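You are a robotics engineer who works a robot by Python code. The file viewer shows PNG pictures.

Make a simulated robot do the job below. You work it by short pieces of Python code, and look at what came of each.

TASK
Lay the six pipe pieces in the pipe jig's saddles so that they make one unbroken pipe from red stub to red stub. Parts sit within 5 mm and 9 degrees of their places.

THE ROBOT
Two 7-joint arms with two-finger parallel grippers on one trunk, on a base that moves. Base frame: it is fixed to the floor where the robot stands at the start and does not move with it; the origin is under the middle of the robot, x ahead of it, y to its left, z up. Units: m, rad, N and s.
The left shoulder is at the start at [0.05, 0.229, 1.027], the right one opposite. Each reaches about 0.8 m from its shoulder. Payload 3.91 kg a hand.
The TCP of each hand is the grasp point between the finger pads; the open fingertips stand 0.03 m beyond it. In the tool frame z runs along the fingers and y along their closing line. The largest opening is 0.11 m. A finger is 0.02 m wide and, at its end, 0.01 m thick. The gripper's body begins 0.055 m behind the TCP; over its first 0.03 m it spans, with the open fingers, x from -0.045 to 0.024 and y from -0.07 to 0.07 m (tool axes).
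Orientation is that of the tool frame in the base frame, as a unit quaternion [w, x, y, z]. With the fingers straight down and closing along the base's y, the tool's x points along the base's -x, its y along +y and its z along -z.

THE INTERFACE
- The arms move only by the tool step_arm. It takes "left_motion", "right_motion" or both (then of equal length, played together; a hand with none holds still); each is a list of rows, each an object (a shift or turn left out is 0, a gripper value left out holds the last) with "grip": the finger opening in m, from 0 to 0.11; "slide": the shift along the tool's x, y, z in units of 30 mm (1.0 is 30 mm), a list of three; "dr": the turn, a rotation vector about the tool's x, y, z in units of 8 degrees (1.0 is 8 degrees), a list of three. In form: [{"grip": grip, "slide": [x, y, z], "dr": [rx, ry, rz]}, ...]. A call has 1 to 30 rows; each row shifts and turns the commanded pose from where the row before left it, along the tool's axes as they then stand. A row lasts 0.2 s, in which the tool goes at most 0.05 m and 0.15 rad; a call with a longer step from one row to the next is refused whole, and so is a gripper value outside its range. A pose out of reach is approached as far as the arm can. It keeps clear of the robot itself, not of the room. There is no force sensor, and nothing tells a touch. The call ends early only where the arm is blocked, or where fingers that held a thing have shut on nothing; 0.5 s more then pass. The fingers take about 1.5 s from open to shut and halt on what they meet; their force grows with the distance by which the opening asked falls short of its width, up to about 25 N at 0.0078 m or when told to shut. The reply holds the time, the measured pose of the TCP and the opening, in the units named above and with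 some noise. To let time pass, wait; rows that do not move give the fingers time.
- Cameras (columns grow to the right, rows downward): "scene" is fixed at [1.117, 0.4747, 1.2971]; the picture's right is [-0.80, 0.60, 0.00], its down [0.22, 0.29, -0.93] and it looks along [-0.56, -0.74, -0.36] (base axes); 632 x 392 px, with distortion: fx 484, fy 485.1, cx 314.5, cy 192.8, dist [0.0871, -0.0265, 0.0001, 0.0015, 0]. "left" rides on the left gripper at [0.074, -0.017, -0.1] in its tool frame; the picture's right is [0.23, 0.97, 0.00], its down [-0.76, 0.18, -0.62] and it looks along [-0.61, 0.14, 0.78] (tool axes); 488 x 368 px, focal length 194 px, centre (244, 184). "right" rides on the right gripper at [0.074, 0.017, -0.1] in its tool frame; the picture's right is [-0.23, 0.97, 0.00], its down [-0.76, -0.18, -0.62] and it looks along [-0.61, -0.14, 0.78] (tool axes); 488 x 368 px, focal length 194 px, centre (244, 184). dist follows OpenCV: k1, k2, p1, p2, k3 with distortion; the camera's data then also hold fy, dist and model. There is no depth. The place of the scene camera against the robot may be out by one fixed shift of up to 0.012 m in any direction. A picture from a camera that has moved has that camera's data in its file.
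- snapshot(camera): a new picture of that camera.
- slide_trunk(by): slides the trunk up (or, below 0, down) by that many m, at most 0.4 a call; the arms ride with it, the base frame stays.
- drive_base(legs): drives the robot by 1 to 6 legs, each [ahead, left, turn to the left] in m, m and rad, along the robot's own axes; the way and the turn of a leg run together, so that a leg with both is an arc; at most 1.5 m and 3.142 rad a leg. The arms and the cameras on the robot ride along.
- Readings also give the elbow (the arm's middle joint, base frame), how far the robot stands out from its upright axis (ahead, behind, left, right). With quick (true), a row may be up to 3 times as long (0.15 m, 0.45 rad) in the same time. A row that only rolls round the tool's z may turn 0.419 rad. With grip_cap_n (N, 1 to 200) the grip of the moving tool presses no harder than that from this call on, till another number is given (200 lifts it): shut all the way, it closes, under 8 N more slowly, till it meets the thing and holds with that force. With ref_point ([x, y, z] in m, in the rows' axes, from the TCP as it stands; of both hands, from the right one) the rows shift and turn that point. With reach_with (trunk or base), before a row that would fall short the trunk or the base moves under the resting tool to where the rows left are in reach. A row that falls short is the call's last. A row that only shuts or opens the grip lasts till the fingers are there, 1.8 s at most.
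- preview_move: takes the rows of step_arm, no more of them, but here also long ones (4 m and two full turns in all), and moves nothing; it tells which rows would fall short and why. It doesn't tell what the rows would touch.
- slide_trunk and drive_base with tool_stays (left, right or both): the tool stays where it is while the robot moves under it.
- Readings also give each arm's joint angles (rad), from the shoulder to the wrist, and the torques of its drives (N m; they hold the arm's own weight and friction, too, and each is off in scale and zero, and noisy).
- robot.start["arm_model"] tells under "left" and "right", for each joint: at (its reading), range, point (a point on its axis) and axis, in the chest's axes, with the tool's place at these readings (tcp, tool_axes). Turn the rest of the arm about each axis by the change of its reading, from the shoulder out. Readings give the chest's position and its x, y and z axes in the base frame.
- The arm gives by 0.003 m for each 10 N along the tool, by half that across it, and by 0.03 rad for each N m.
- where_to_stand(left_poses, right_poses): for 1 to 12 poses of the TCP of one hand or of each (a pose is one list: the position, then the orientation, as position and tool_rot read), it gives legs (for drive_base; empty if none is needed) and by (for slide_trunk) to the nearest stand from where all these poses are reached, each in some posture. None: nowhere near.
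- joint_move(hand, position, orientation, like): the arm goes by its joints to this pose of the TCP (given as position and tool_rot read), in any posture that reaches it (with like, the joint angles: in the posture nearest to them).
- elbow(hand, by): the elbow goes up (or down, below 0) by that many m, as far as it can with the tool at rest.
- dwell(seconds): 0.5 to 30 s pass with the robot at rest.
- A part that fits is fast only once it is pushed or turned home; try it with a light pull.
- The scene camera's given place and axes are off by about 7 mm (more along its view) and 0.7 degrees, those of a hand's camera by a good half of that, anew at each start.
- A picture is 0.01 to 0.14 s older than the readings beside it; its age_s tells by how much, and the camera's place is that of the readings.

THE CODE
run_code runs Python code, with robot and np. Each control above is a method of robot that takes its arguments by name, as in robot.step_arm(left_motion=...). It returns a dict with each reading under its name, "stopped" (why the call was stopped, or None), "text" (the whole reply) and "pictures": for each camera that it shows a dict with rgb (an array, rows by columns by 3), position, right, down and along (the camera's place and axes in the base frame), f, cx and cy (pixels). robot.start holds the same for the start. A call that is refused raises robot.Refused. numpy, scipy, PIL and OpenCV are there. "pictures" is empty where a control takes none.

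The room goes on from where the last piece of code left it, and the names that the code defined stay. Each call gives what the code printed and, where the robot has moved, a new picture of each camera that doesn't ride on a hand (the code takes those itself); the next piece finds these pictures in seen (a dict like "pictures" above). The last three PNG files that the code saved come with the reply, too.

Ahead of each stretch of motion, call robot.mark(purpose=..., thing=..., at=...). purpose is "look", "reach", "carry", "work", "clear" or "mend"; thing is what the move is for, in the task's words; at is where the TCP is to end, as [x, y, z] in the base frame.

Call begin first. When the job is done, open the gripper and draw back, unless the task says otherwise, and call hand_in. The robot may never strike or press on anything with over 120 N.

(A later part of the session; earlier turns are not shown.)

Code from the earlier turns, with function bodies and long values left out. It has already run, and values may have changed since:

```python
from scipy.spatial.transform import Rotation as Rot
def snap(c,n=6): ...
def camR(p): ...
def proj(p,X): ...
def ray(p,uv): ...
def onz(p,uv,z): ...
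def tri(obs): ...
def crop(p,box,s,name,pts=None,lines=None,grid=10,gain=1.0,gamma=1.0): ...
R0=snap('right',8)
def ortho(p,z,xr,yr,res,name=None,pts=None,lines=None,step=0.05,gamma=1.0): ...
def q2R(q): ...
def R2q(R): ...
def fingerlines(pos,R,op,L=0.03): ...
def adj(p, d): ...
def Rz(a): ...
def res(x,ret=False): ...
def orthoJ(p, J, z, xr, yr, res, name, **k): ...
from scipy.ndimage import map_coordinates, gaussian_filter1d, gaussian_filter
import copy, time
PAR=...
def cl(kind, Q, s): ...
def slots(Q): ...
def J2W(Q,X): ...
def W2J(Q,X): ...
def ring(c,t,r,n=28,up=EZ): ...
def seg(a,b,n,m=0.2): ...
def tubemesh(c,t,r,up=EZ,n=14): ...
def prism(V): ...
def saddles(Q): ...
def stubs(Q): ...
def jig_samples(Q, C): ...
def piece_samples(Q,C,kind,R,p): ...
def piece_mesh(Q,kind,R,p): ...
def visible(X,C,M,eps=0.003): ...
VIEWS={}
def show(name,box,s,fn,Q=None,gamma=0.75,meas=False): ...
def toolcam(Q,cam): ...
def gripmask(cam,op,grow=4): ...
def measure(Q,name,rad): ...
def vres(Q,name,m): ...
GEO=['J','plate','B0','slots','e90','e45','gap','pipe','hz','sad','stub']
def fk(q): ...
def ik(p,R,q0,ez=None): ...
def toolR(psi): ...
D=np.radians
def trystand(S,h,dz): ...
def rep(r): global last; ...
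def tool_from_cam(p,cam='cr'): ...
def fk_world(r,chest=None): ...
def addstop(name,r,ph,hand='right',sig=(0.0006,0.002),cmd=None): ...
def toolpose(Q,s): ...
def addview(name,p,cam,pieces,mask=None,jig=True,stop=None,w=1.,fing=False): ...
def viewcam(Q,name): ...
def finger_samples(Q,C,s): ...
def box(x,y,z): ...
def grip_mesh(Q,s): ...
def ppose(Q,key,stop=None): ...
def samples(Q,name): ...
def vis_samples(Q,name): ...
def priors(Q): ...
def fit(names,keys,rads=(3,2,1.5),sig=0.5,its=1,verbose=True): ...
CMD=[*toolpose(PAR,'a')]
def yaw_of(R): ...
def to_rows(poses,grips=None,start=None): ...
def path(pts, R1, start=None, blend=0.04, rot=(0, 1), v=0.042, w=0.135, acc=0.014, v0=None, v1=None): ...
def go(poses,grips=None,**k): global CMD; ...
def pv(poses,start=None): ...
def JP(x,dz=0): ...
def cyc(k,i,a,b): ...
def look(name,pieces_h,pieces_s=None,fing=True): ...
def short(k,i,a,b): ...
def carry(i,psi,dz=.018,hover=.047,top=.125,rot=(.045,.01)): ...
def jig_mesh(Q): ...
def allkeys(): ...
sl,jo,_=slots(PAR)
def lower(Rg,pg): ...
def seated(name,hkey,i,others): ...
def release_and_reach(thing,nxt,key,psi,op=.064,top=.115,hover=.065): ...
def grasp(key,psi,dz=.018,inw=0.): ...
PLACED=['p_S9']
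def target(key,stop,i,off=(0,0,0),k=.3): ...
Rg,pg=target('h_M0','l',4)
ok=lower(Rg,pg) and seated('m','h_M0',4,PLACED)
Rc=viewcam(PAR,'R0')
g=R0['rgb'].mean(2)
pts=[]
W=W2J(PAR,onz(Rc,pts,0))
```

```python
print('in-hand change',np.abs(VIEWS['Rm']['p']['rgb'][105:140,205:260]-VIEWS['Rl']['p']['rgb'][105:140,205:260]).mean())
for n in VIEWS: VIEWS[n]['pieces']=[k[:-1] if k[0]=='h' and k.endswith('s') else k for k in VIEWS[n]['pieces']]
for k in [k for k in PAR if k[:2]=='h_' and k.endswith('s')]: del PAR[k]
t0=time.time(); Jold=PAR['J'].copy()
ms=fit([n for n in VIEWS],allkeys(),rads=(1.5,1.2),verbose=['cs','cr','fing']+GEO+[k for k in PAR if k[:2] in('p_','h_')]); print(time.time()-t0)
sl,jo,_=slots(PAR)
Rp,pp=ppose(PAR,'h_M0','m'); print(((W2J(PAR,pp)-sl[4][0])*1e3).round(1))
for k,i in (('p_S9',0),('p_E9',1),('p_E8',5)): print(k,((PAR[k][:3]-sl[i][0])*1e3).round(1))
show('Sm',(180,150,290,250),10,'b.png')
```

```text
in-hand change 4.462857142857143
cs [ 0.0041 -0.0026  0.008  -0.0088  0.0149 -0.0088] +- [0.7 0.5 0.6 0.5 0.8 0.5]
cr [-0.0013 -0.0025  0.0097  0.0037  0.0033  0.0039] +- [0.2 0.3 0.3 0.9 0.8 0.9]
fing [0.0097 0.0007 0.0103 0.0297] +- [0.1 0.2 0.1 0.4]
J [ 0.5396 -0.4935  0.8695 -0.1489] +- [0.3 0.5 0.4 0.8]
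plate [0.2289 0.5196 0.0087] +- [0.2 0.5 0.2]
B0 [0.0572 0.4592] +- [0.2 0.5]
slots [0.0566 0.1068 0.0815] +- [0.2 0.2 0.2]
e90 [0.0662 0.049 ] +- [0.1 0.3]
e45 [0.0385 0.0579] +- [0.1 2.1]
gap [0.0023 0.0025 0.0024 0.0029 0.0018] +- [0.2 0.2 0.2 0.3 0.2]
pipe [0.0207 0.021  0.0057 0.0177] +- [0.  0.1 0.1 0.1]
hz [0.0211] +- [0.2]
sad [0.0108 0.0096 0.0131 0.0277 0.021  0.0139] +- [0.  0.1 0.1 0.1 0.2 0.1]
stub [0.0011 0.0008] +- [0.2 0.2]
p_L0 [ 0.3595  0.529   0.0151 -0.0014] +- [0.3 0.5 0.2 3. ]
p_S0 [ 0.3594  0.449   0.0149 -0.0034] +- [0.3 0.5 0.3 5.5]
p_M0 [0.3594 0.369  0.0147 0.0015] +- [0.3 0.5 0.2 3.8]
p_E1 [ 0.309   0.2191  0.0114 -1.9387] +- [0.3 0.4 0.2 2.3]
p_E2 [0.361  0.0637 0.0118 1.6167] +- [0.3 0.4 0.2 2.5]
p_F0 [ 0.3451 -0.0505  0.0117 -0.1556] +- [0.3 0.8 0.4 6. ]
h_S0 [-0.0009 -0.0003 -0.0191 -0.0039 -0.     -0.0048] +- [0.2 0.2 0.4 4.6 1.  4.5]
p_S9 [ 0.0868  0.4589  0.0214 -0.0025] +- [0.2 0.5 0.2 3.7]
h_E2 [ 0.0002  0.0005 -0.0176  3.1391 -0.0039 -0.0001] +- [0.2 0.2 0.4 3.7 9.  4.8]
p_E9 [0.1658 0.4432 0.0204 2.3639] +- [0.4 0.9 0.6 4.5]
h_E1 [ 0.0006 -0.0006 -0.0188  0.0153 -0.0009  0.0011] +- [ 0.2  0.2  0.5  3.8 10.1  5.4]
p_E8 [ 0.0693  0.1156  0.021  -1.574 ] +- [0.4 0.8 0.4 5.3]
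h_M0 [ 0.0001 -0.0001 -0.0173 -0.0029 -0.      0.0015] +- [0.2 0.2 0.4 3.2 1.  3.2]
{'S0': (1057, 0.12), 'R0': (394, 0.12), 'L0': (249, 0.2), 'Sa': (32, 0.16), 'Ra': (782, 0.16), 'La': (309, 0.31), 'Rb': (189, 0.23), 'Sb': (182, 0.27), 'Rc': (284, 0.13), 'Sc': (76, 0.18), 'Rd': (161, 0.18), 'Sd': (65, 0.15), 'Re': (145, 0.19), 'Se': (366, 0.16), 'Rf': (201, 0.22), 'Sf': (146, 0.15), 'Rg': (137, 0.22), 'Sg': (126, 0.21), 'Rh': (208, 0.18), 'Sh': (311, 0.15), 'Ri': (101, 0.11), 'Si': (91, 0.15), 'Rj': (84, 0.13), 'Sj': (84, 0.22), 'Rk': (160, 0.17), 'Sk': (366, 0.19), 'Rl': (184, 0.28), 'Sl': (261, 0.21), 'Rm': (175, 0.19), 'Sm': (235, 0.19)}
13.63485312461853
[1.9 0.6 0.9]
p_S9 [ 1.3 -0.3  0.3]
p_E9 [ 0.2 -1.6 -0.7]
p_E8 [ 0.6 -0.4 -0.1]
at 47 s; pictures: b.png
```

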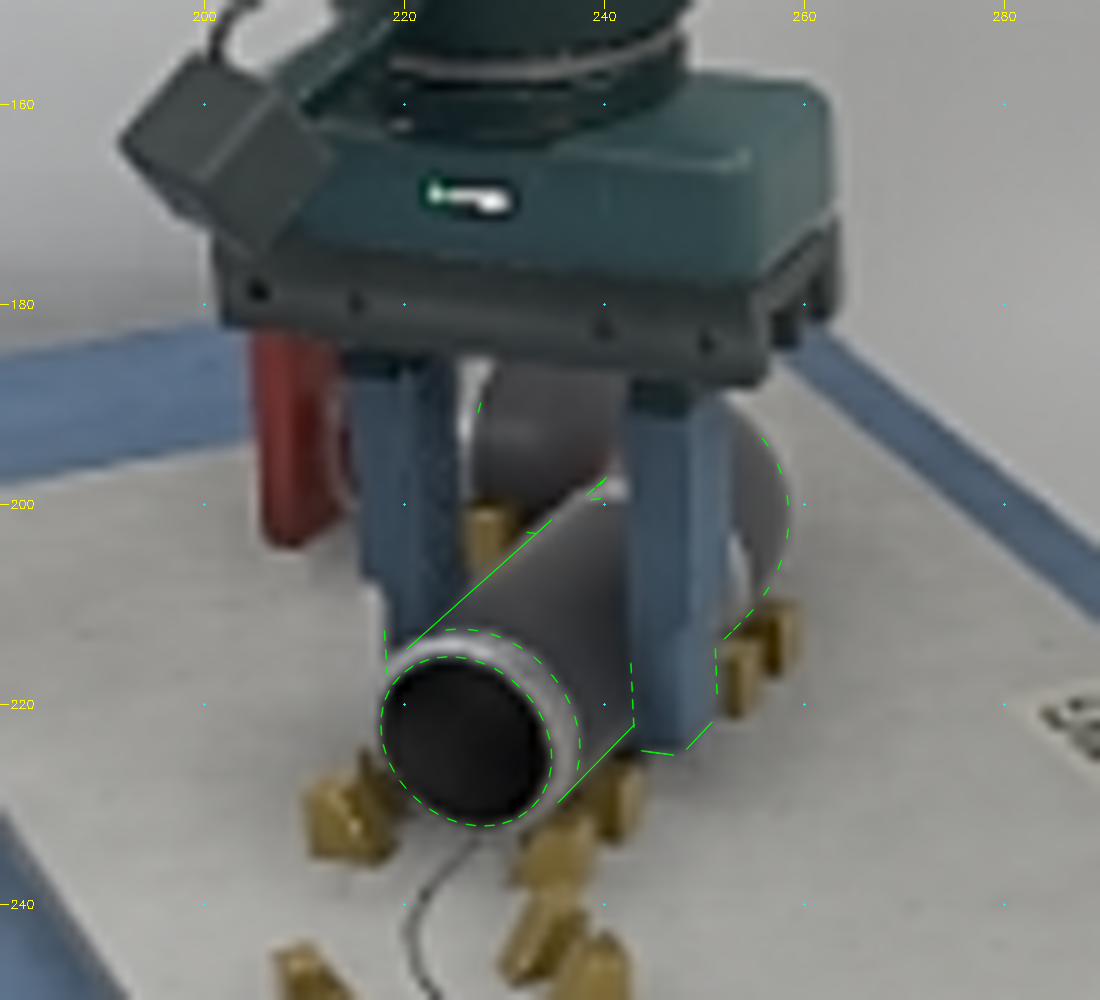

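```python
pg=CMD[1]+Rz(PAR['J'][3])@[-.0016,-.0008,-.0004]
go([(CMD[0],pg)])
def release_and_reach(thing,nxt,key,psi,op=.064,top=.115,hover=.065,rot=(.04,.01)):
    p=W2J(PAR,CMD[1]); t=PAR[key]
    ps=path([JP([p[0],p[1],top]),JP([t[0],t[1],top]),JP(t,hover)],toolR(psi),rot=rot); txt=pv(ps); print(txt); assert txt.startswith('every')
    robot.mark(purpose='clear',thing=thing,at=CMD[1].tolist())
    go([tuple(CMD)],[op])
    robot.mark(purpose='reach',thing=nxt,at=JP(t,.02).tolist())
    go(ps)
release_and_reach('medium straight pipe piece','45 degree elbow pipe piece','p_F0',D(-180)+PAR['p_F0'][3],hover=.07,rot=(.04,.03))
PAR['p_M9']=np.r_[sl[4][0],sl[4][1]]; PLACED.append('p_M9')
look('n',['p_F0']+PLACED,['p_F0','p_L0']+PLACED)
ms=fit(['Rn','Sn','S0','Re'],['v_n','p_F0','p_M9'],rads=(4,2,1.5)); print(sl[4])
show('Rn',(0,0,488,280),3,'a.png'); show('Sn',(180,160,390,320),7,'b.png')
```

```text
t 47.7 stopped None tcpJ [0.1234 0.1927 0.0388] ypr [-134.64   -0.11   -0.04] open 0.0416
  q [-0.922, 0.937, 0.998, 2.332, -1.857, 1.805, -0.065] elbowJ [-0.1086  0.0135  0.1656] chest [0.3294, 0.0176, 1.1459] base [0.3273, 0.02, 0.378] tq [0.2, 6.32, 5.56, 1.99, -0.04, 0.03, 0.0]
["right joints allow a turn about the tool's z of: [3.142, -2.967]"]
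every row is in reach
t 48.5 stopped None tcpJ [0.1234 0.1927 0.0389] ypr [-134.53   -0.11   -0.04] open 0.0636
  q [-0.922, 0.935, 0.998, 2.332, -1.857, 1.805, -0.066] elbowJ [-0.1086  0.0135  0.1656] chest [0.3293, 0.0177, 1.1459] base [0.3273, 0.02, 0.378] tq [0.16, 5.97, 4.72, 1.54, 0.03, 0.01, 0.05]
["right joints allow a turn about the tool's z of: [3.142, -2.967]"]
t 51.8 stopped None tcpJ [ 0.3457 -0.0511  0.081 ] ypr [171.28   0.15   0.21] open 0.0636
  q [-0.838, 1.665, 0.632, 0.691, -1.372, 1.484, -0.145] elbowJ [0.0625 0.0563 0.2888] chest [0.3293, 0.0177, 1.1456] base [0.3273, 0.02, 0.378] tq [5.41, 11.89, 4.3, -1.13, -0.01, -0.09, 0.1]
["right joints allow a turn about the tool's z of: [3.142, -2.793]"]
n cam-read [-2.   0.3  0.5] fk-read [-0.1  0.3 -0.4] rot [ 0.1 -1.8 -0.1] [ 0.6 -1.1 -0.6] ('cmd-read', array([-0.5,  0.7,  0.7]), array([ 4.3,  1.4, -3.4]))
v_n [ 0.0007 -0.0002  0.0008 -0.0001 -0.0001 -0.0003] +- [0.2 0.4 0.3 1.1 1.8 0.9]
p_F0 [ 0.345  -0.0511  0.0114 -0.1628] +- [0.1 0.4 0.2 4.7]
p_M9 [ 0.1247  0.1911  0.0211 -2.3364] +- [0.6 1.5 0.7 7.3]
{'Rn': (112, 0.33), 'Sn': (493, 0.17), 'S0': (1066, 0.12), 'Re': (146, 0.15)}
(array([0.124 , 0.1917, 0.0211]), -2.356194490192345, 1)
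at 52 s; pictures: scene, a.png, b.png
```

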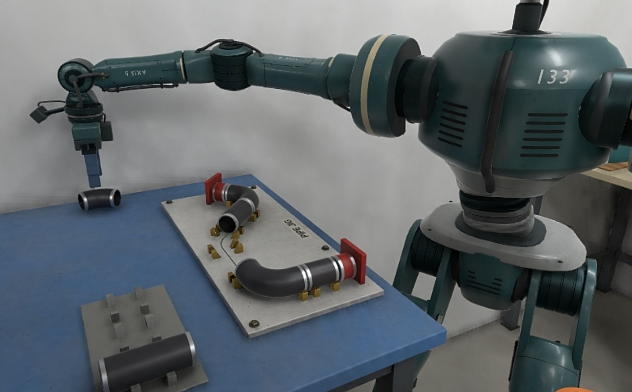

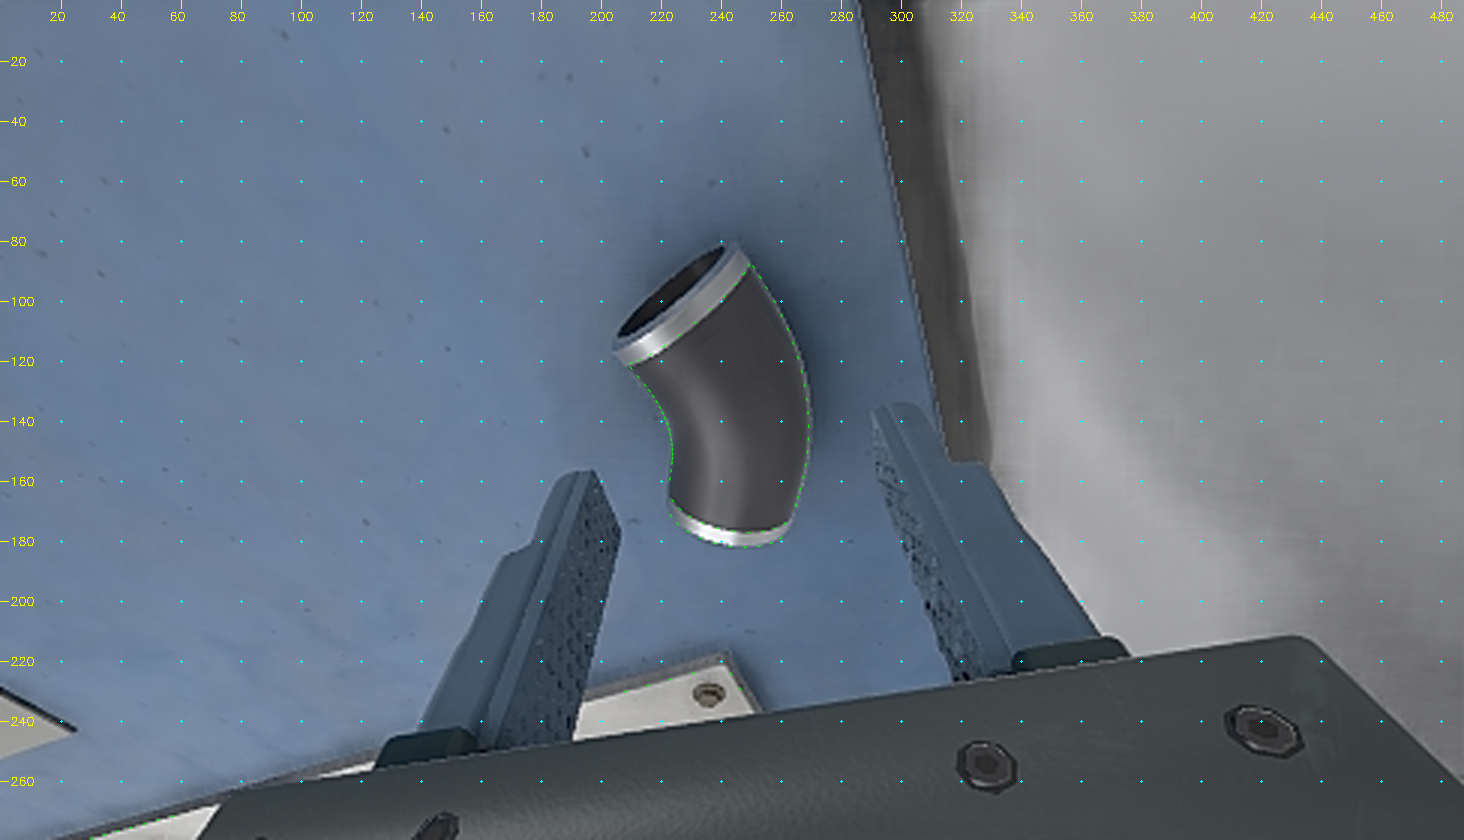

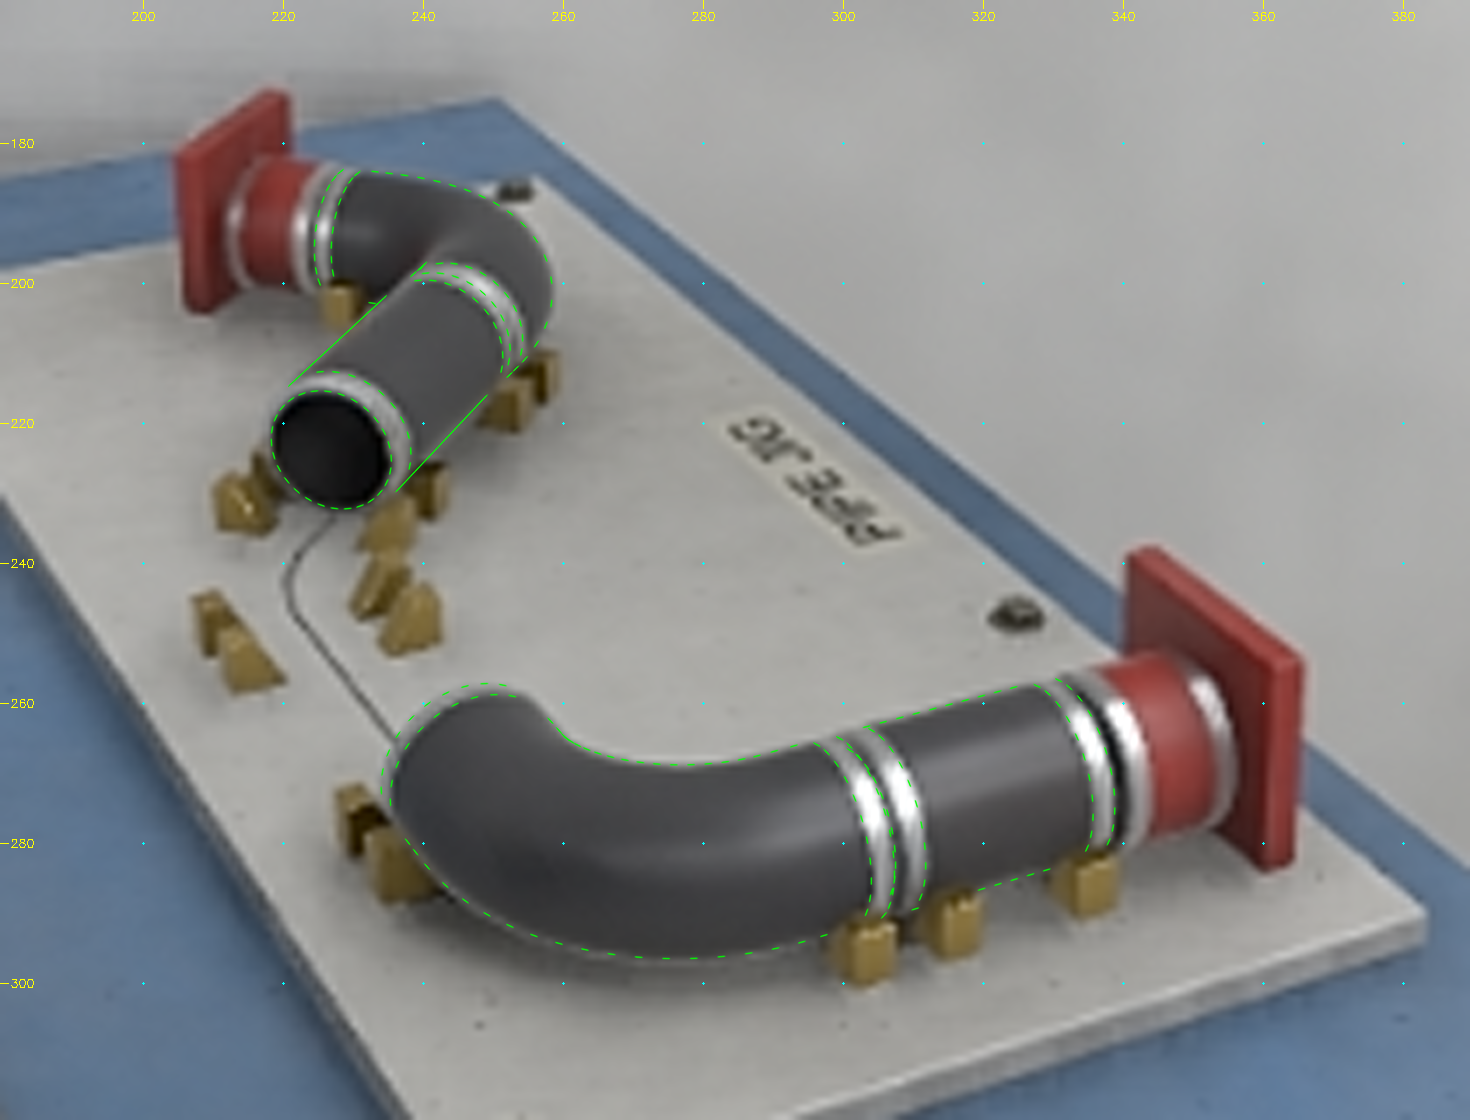

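```python
grasp('p_F0',D(-180)+PAR['p_F0'][3],dz=.0233,inw=.0007)
robot.mark(purpose='carry',thing='45 degree elbow pipe piece',at=JP(sl[3][0],.0233).tolist())
carry(3,D(-112.5),dz=.0233,top=.13,rot=(.07,.01))
PAR['h_F0']=np.array([0,0.0005,-.0235,np.pi,0,0.])
look('o',['h_F0']+PLACED)
ms=fit(['Ro','So','Sn'],['v_o','h_F0','p_M9'],rads=(4,3,2,1.5))
Rg,pg=target('h_F0','o',3); print(W2J(PAR,pg),sl[3][0])
show('Ro',(0,0,488,280),3,'a.png'); show('So',(175,165,290,275),10,'b.png')
```

```text
t 53.7 stopped None tcpJ [ 0.3466 -0.0506  0.0335] ypr [170.92   0.26   0.19] open 0.0435
  q [-0.993, 1.726, 0.436, 0.658, -1.061, 1.304, -0.188] elbowJ [0.076  0.0656 0.2952] chest [0.3293, 0.0177, 1.1459] base [0.3273, 0.02, 0.378] tq [5.44, 9.68, 3.15, -2.95, -0.06, -0.02, 0.07]
["right joints allow a turn about the tool's z of: [3.316, -2.793]"]
every row is in reach
t 57.2 stopped None tcpJ [0.1749 0.2476 0.0905] ypr [-112.49   -0.07    0.36] open 0.0435
  q [-0.744, 1.283, 0.89, 2.224, -1.669, 1.798, -0.222] elbowJ [-0.0084  0.0203  0.2142] chest [0.3283, 0.0167, 1.1481] base [0.3273, 0.02, 0.378] tq [3.57, 8.01, 5.92, 0.8, 0.04, -0.01, 0.1]
["right joints allow a turn about the tool's z of: [3.142, -2.793]"]
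o cam-read [ 1.1 -0.7  0.4] fk-read [ 0.5 -0.9  1. ] rot [ 1.6  2.6 -1.1] [0.6 3.  1. ] ('cmd-read', array([1. , 1.8, 0.9]), array([ 4.2,  4.7, -0.1]))
v_o [ 0.0008 -0.0002  0.0006 -0.0001  0.001  -0.0002] +- [0.1 0.2 0.2 1.3 1.7 1.2]
h_F0 [ 0.001   0.0005 -0.0228  3.1288 -0.0012 -0.0043] +- [ 0.2  0.1  0.3  4.5 11.1  5.2]
p_M9 [ 0.1247  0.1912  0.0212 -2.3386] +- [0.5 1.1 0.6 5.4]
{'Ro': (180, 0.26), 'So': (324, 0.23), 'Sn': (496, 0.18)}
piece now-slot mm [ 0.8 -3.4 47.4] turn deg [-0.07  0.34  0.78] tool-cmd [ 0.4 -2.3 -0.1]
[0.1754 0.2513 0.044 ] [0.1756 0.2495 0.0211]
at 57 s; pictures: scene, a.png, b.png
```

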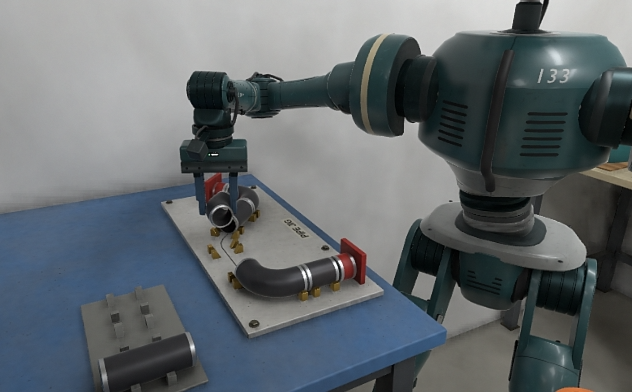

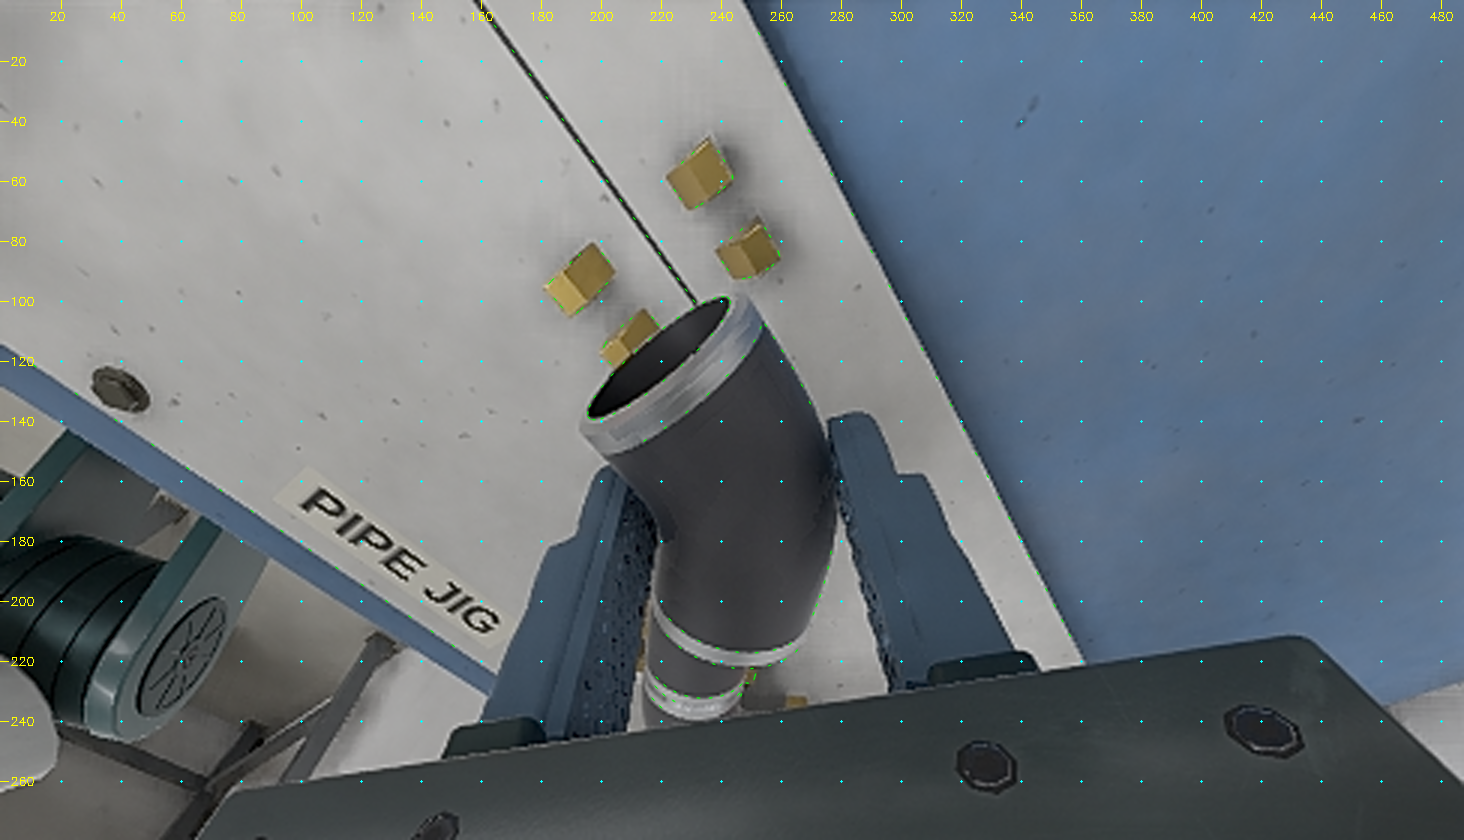

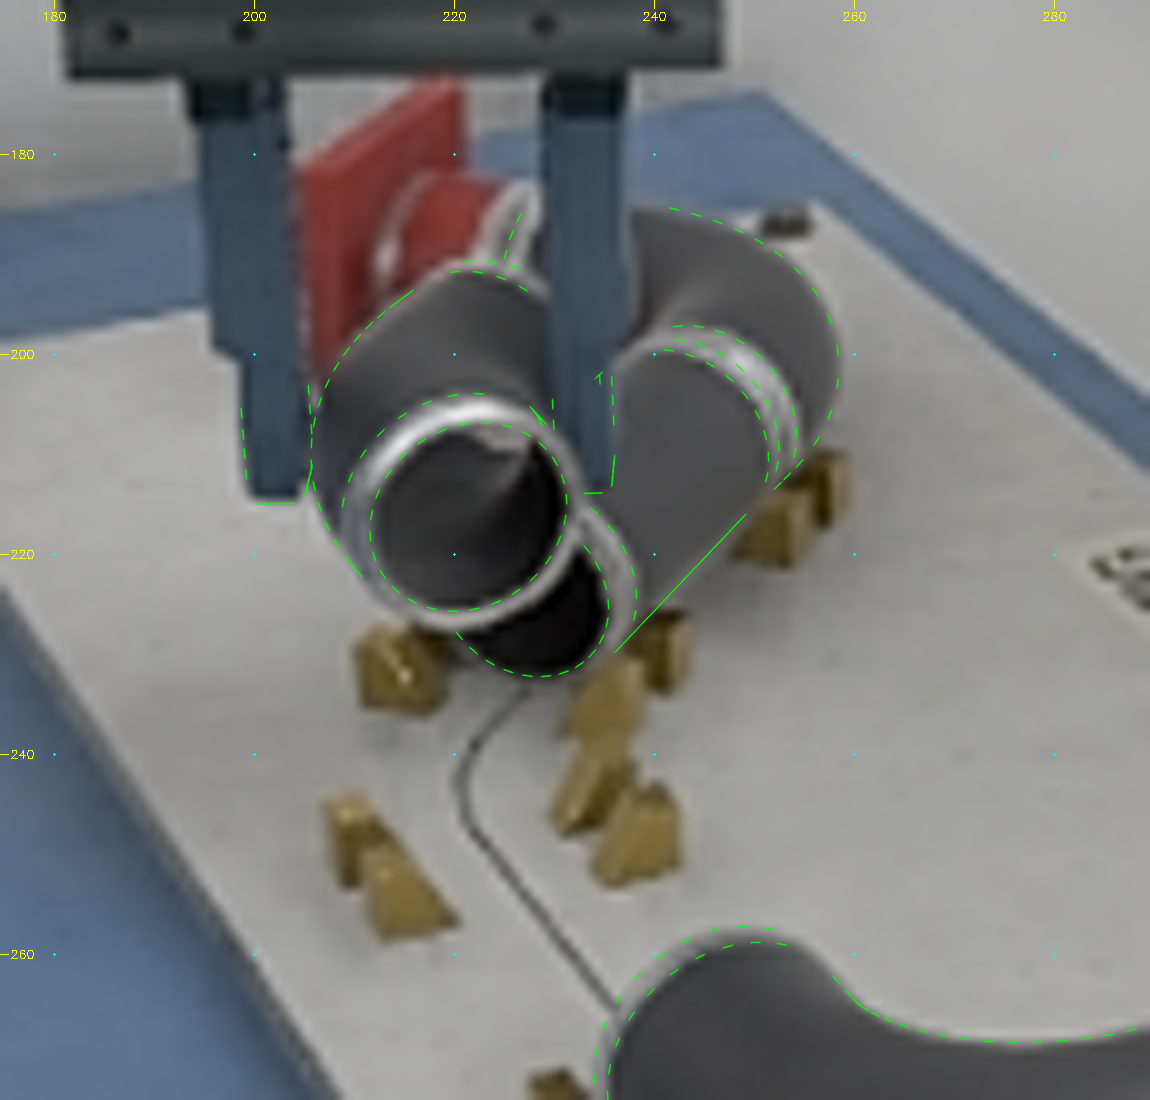

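```python
Rg,pg=target('h_F0','o',3,k=.55); print(W2J(PAR,pg))
def seated(name,hkey,i,others,prev):
    look(name,[hkey]+others)
    fit(['R'+name,'S'+name,'R'+prev,'S'+prev],['v_'+name,'v_'+prev,hkey],rads=(4,2,1.5),verbose=[hkey])
    Rp,pp=ppose(PAR,hkey,name); e=W2J(PAR,pp)-sl[i][0]; print('seated: off mm',(e*1e3).round(1),'ypr',Rot.from_matrix(Rz(PAR['J'][3]+sl[i][1]).T@Rp).as_euler('ZYX',degrees=True).round(1))
    return np.linalg.norm(e)<.0025
ok=lower(Rg,pg); ok=seated('p','h_F0',3,PLACED,'o') and ok; print(ok)
show('Rp',(0,0,488,280),3,'a.png'); show('Sp',(175,165,290,275),10,'b.png')
up=[(CMD[0],CMD[1]+[0,0,.07])]
for nm,c in [('L0',cyc('p_L0',2,0,-90)),('L-180',cyc('p_L0',2,-180,-90))]: print(nm,pv(up+c))
p=W2J(PAR,CMD[1]); t=PAR['p_L0']
ps=path([JP([p[0],p[1],.115]),JP([t[0],t[1],.115]),JP(t,.018)],toolR(D(-180)),rot=(.04,.05)); print(pv(ps))
```

```text
piece now-slot mm [ 0.8 -3.4 47.4] turn deg [-0.07  0.34  0.78] tool-cmd [ 0.4 -2.3 -0.1]
[0.1752 0.2519 0.044 ]
t 58.8 stopped None tcpJ [0.1754 0.2507 0.0434] ypr [-111.98    0.      0.  ] open 0.0435
  q [-0.789, 1.271, 0.761, 2.217, -1.77, 1.658, -0.234] elbowJ [-0.0154  0.0189  0.2146] chest [0.3282, 0.0167, 1.1481] base [0.3273, 0.02, 0.378] tq [3.42, 7.26, 5.49, 0.79, -0.08, -0.15, 0.02]
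["right joints allow a turn about the tool's z of: [3.316, -2.793]"]
seat err [-0.  -1.2 -0.6] 0.24439564370446873
p cam-read [ 0.4 -0.1  1.8] fk-read [-1.  -0.4  1.4] rot [-1.8 -2.6  0.2] [-1.7  0.1  0.4] ('cmd-read', array([0. , 1.2, 0.6]), array([-0.9,  4.1,  0.4]))
h_F0 [ 0.001   0.0004 -0.0229  3.1282 -0.0021 -0.0041] +- [ 0.1  0.1  0.2  3.2 10.5  4.1]
{'Rp': (158, 0.26), 'Sp': (287, 0.22), 'Ro': (180, 0.27), 'So': (324, 0.23)}
seated: off mm [-0.2  0.5  0.8] ypr [-0.3 -0.2 -0.3]
True
L0 right hand would fall short: row 2, 3, 4 (row 2: joint 1, 2 at its end (1 is at the shoulder); short by 0.018 m and 0.087 rad; another posture of the arm reaches the last pose; with reach_with the robot looks for a place from which the rows are in reach)
L-180 right hand would fall short: row 2, 3, 4 (row 2: joint 1, 2 at its end (1 is at the shoulder); short by 0.018 m and 0.052 rad; another posture of the arm reaches the last pose; with reach_with the robot looks for a place from which the rows are in reach)
right hand would fall short: row 12, 13, 14 (row 12: joint 1, 2 at its end (1 is at the shoulder); short by 0.012 m and 0.035 rad; another posture of the arm reaches the last pose; with reach_with the robot looks for a place from which the rows are in reach)
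at 59 s; pictures: scene, a.png, b.png
```

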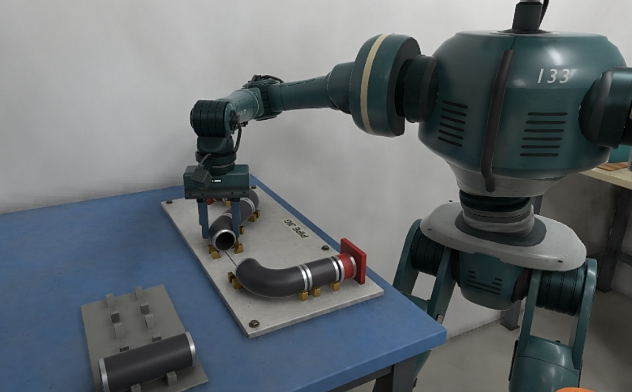

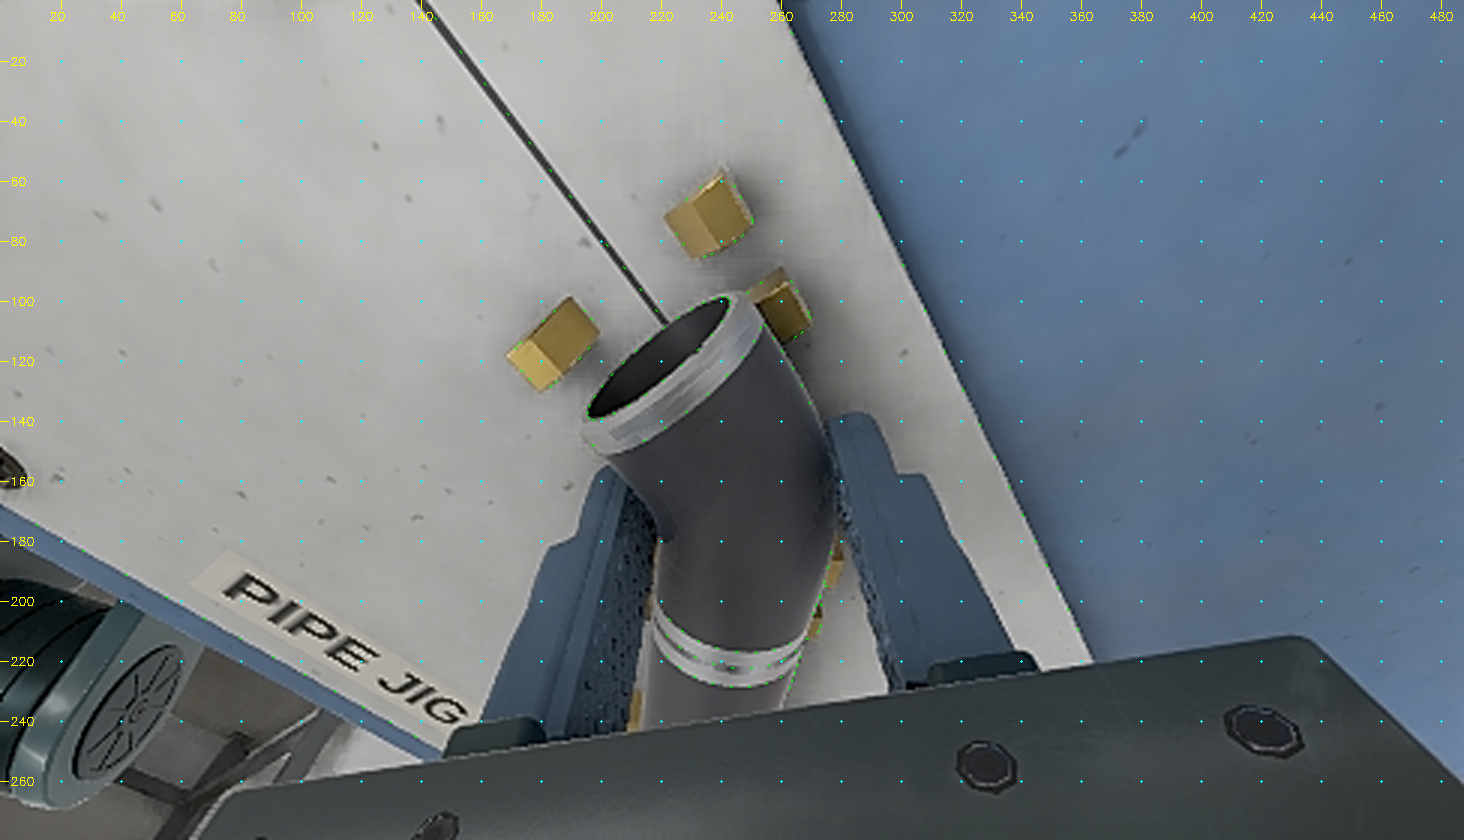

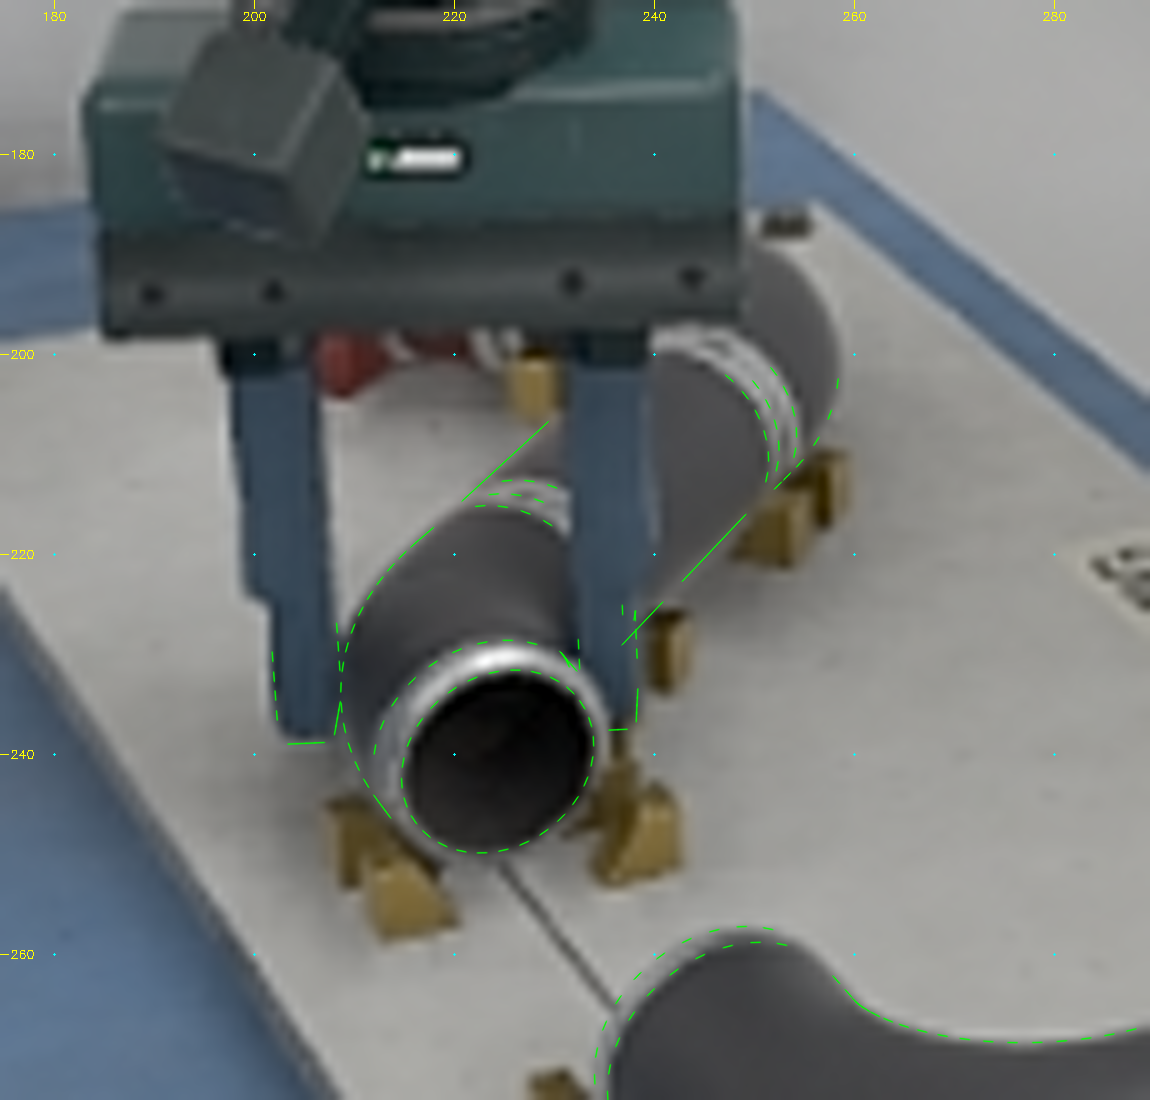

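```python
def leanR(lam,psi=D(-180)): return Rot.from_rotvec(Rz(PAR['J'][3])[:,0]*lam).as_matrix()@toolR(psi)
for lam in (8,10,12,14):
    R=leanR(D(lam)); c=JP(PAR['p_L0']); ax=-R[:,2]
    ps=path([JP([p[0],p[1],.115]),c+ax*.105,c+ax*.021],R,rot=(.04,.05)); print(lam,(Rz(PAR['J'][3]).T@ax).round(2),pv(ps))
    r=last; C=np.array(r['chest axes']).T; q,e=ik(C.T@(c+ax*.021-r['chest position']),C.T@R,np.array([-1.1,2.4,.6,1.3,-1,1.05,.8])); print('  ',q.round(2),round(e,3))
```

```text
8 [-0.   -0.14  0.99] right hand would fall short: row 14, 15 (row 14: joint 1, 2 at its end (1 is at the shoulder); short by 0.021 m and 0.0 rad; another posture of the arm reaches the last pose; with reach_with the robot looks for a place from which the rows are in reach)
   [-1.13  2.55  0.6   1.34 -0.87  0.86  0.86] 2.129
10 [ 0.   -0.17  0.98] right hand would fall short: row 14, 15 (row 14: joint 1, 2 at its end (1 is at the shoulder); short by 0.011 m and 0.0 rad; another posture of the arm reaches the last pose; with reach_with the robot looks for a place from which the rows are in reach)
   [-1.13  2.55  0.59  1.33 -0.83  0.84  0.82] 1.804
12 [ 0.   -0.21  0.98] right hand would fall short: row 15 (row 15: joint 1, 2 at its end (1 is at the shoulder); short by 0.009 m and 0.0 rad; another posture of the arm reaches the last pose; with reach_with the robot looks for a place from which the rows are in reach)
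   [-1.13  2.55  0.57  1.33 -0.78  0.81  0.78] 1.495
14 [ 0.   -0.24  0.97] right hand would fall short: row 15 (row 15: joint 1, 2 at its end (1 is at the shoulder); short by 0.004 m and 0.0 rad; another posture of the arm reaches the last pose; with reach_with the robot looks for a place from which the rows are in reach)
   [-1.13  2.55  0.55  1.32 -0.72  0.79  0.74] 1.203
at 59 s; pictures: scene
```

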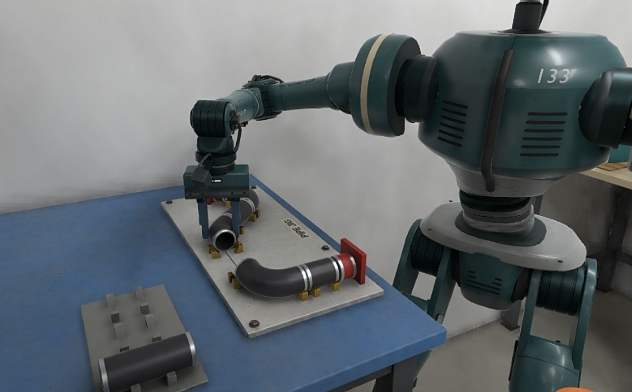

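```python
h0=.378; th=.17; V=np.array([[np.sin(th),-(1-np.cos(th))],[1-np.cos(th),np.sin(th)]])/th
ch=np.array(last['chest position'])+Rz(h0)@np.r_[V@[-.003,.033],0]; C=Rz(h0+th); print(W2J(PAR,ch))
q,e=ik(C.T@(JP(PAR['p_L0'],.018)-ch),C.T@toolR(D(-180)),np.array([-1.,2.3,.6,1.3,-1,1.05,.8])); print(q.round(2),e); assert e<.01
q,e=ik(C.T@(JP(sl[2][0],.018)-ch),C.T@toolR(D(-90)),np.array(last['right_joint angles'])); print(q.round(2),e); assert e<.01
robot.mark(purpose='clear',thing='45 degree elbow pipe piece',at=(CMD[1]+[0,0,.06]).tolist())
ps=[tuple(CMD)]+path([CMD[1]+[0,0,.06]],CMD[0]); go(ps,[.064]+[None]*(len(ps)-1)); before=last
robot.mark(purpose='reach',thing='long straight pipe piece',at=JP(PAR['p_L0'],.018).tolist())
r=robot.drive_base(legs=[[-.003,.033,th]]); rep(r); print(r['text'])
A=np.array(before['chest axes']).T; B=np.array(r['chest axes']).T; dh=np.arctan2(B[1,0],B[0,0])-np.arctan2(A[1,0],A[0,0])
CMD=[Rz(dh)@CMD[0],Rz(dh)@(CMD[1]-before['chest position'])+r['chest position']]
PAR['p_F9']=np.r_[sl[3][0],sl[3][1]]; PLACED.append('p_F9')
look('q',PLACED+['p_L0'])
ms=fit(['Rq','Sq','Sn','Sh'],['v_q','p_F9','p_M9','p_E9'],rads=(4,3,2,1.5)); print(sl[3],sl[1])
show('Rq',(0,0,488,280),3,'a.png'); show('Sq',(160,160,390,320),6,'b.png')
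```

```text
[-0.3061  0.4984  0.2786]
[-1.13  2.37  0.56  1.28 -1.    1.05  0.88] 3.6680289400725736e-06
[-0.83  1.19  0.81  2.23 -1.8   1.68 -0.51] 1.0164746224904849e-05
t 60.7 stopped None tcpJ [0.1742 0.2499 0.105 ] ypr [-111.98    0.      0.  ] open 0.0639
  q [-0.7, 1.297, 0.894, 2.227, -1.635, 1.836, -0.211] elbowJ [-0.0078  0.0229  0.2154] chest [0.3282, 0.0168, 1.1481] base [0.3273, 0.02, 0.378] tq [4.13, 8.03, 5.6, 0.64, 0.12, 0.07, 0.09]
["right joints allow a turn about the tool's z of: [3.142, -2.793]"]
t 62.1 stopped None tcpJ [0.1849 0.3568 0.1045] ypr [-102.25   -0.07    0.09] open 0.0639
  q [-0.7, 1.297, 0.894, 2.227, -1.635, 1.836, -0.211] elbowJ [0.0473 0.1021 0.2179] chest [0.3107, 0.046, 1.1471] base [0.3117, 0.0446, 0.554] tq [3.93, 7.77, 5.31, 0.47, 0.02, -0.03, 0.07]
t: 62.1
left_position: [0.6112, 0.3336, 1.3293]
left_tool_rot: [0.001, -0.273, 0.962, -0.001]
left_opening: 0.11
left_joint angles: [2.461, 0.29, -1.721, 1.141, -0.81, 2.007, -2.18]
left_joint torques: [10.1, 1.09, 3.85, -2.21, 0.09, -0.08, 0.05]
left_elbow: [0.3604, 0.4267, 1.3821]
right_position: [0.7754, -0.168, 0.974]
right_tool_rot: [0.001, 0.823, 0.568, 0.0]
right_opening: 0.0639
right_joint angles: [-0.7, 1.297, 0.894, 2.227, -1.635, 1.836, -0.211]
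right_joint torques: [3.93, 7.77, 5.31, 0.47, 0.02, -0.03, 0.07]
right_elbow: [0.6015, -0.3995, 1.0874]
trunk travel left (down, up): [-0.367, 0.136]
robot x, y, heading: [0.3117, 0.0446, 0.554]
stands out: [0.455, 0.295, 0.367, 0.596]
chest position: [0.3107, 0.046, 1.1471]
chest axes: [[0.852, 0.5235, 0.0001], [-0.5235, 0.852, -0.0004], [-0.0003, 0.0003, 1.0]]
q cam-read [ 0.6  1.  -1.2] fk-read [-0.   2.  -0.2] rot [ 1.3 -2.3  3.3] [-0.4 -0.6  3.8] ('cmd-read', array([ 0.5,  3.9, -1.5]), array([0. , 5.1, 3.8]))
v_q [ 0.0001  0.0007  0.0008  0.0012 -0.0002  0.0005] +- [0.1 0.2 0.2 1.2 1.4 0.9]
p_F9 [0.1754 0.2499 0.0213 1.1749] +- [0.2 0.5 0.4 5.2]
p_M9 [ 0.1247  0.1915  0.0211 -2.3344] +- [0.5 1.3 0.6 5.8]
p_E9 [0.1664 0.4443 0.0211 2.3588] +- [0.1 0.1 0.1 2.9]
{'Rq': (403, 0.24), 'Sq': (379, 0.22), 'Sn': (488, 0.18), 'Sh': (313, 0.15)}
(array([0.1756, 0.2495, 0.0211]), 1.1780972450961724, -1) (array([0.1657, 0.4448, 0.0211]), 2.356194490192345, -1)
at 62 s; pictures: scene, a.png, b.png
```

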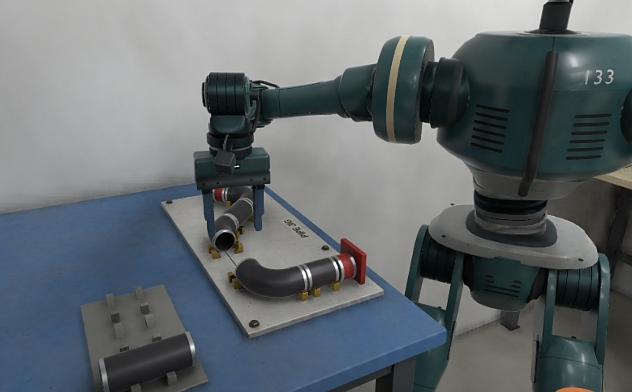

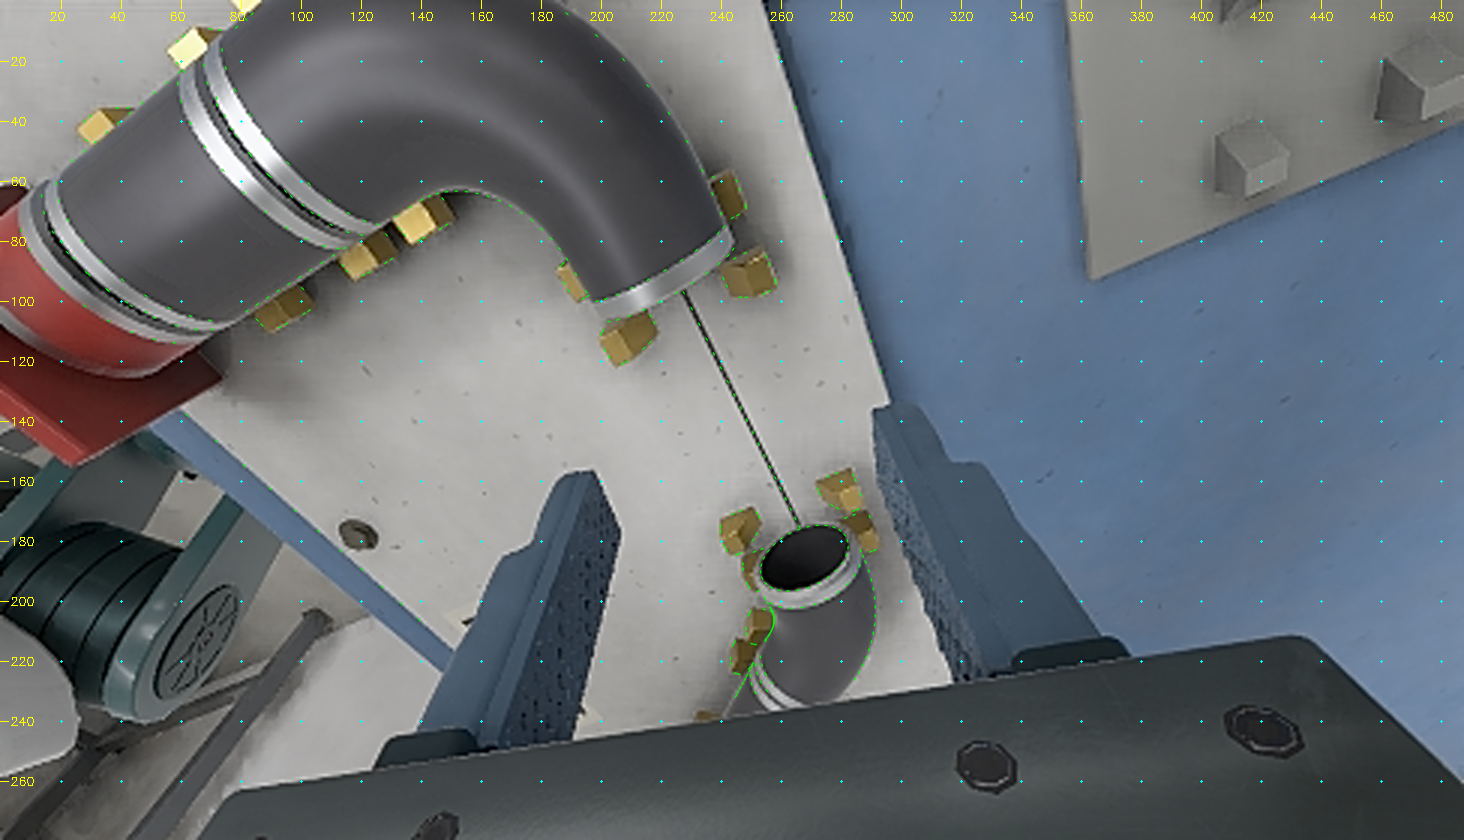

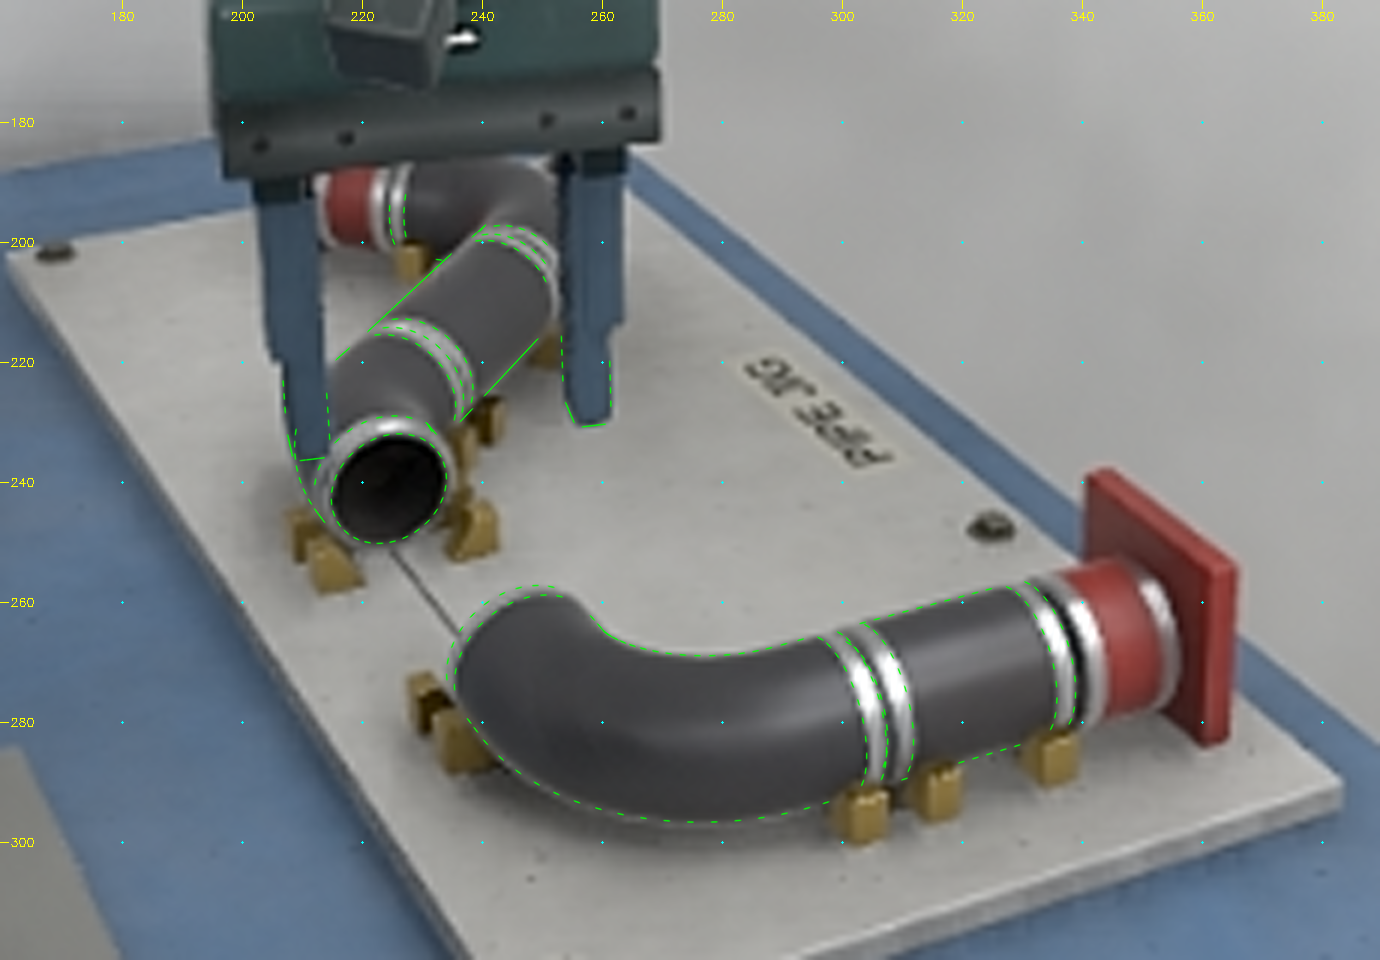

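```python
Rt,pt=toolpose(PAR,'q'); CMD=[Rt,pt]
t=PAR['p_L0']
ps=path([JP([t[0],t[1],.112]),JP(t,.065)],toolR(D(-180)+t[3]),rot=(0,.02)); txt=pv(ps+[(ps[-1][0],JP(t,.018))]); print(txt); assert txt.startswith('every')
go(ps)
look('r',['p_L0']+PLACED)
ms=fit(['Rr','Sr'],['v_r'],rads=(4,2,1.5))
Rt,pt=toolpose(PAR,'r'); print('tool-cmd',(pt-CMD[1])*1e3,Rot.from_matrix(Rt@CMD[0].T).as_rotvec()*1e3)
show('Rr',(0,0,488,280),3,'a.png')
```

```text
every row is in reach
t 65.1 stopped None tcpJ [0.358  0.529  0.0789] ypr [179.93   0.09  -0.35] open 0.0639
  q [-1.066, 2.307, 0.668, 1.307, -1.082, 1.196, 0.925] elbowJ [0.1739 0.3141 0.3683] chest [0.3109, 0.0459, 1.1472] base [0.3116, 0.0448, 0.554] tq [12.84, 4.21, 4.79, -2.53, -0.06, -0.07, 0.09]
["right joints allow a turn about the tool's z of: [2.269, -3.84]"]
r cam-read [-0.6  0.9 -0.7] fk-read [-0.3  1.7 -0.4] rot [-1.8 -0.5  0.6] [-2.6  3.1  1. ] ('cmd-read', array([ 1.5, -0.2,  1.3]), array([-5.8,  2.4, -0.1]))
v_r [ 0.0004  0.0001  0.0005 -0.     -0.0008  0.0016] +- [0.2 0.2 0.3 1.5 1.8 1.2]
{'Rr': (98, 0.22), 'Sr': (403, 0.23)}
tool-cmd [-1.447   0.7804 -1.0992] [ 4.0702 -2.2196 -0.9409]
at 65 s; pictures: scene, a.png
```

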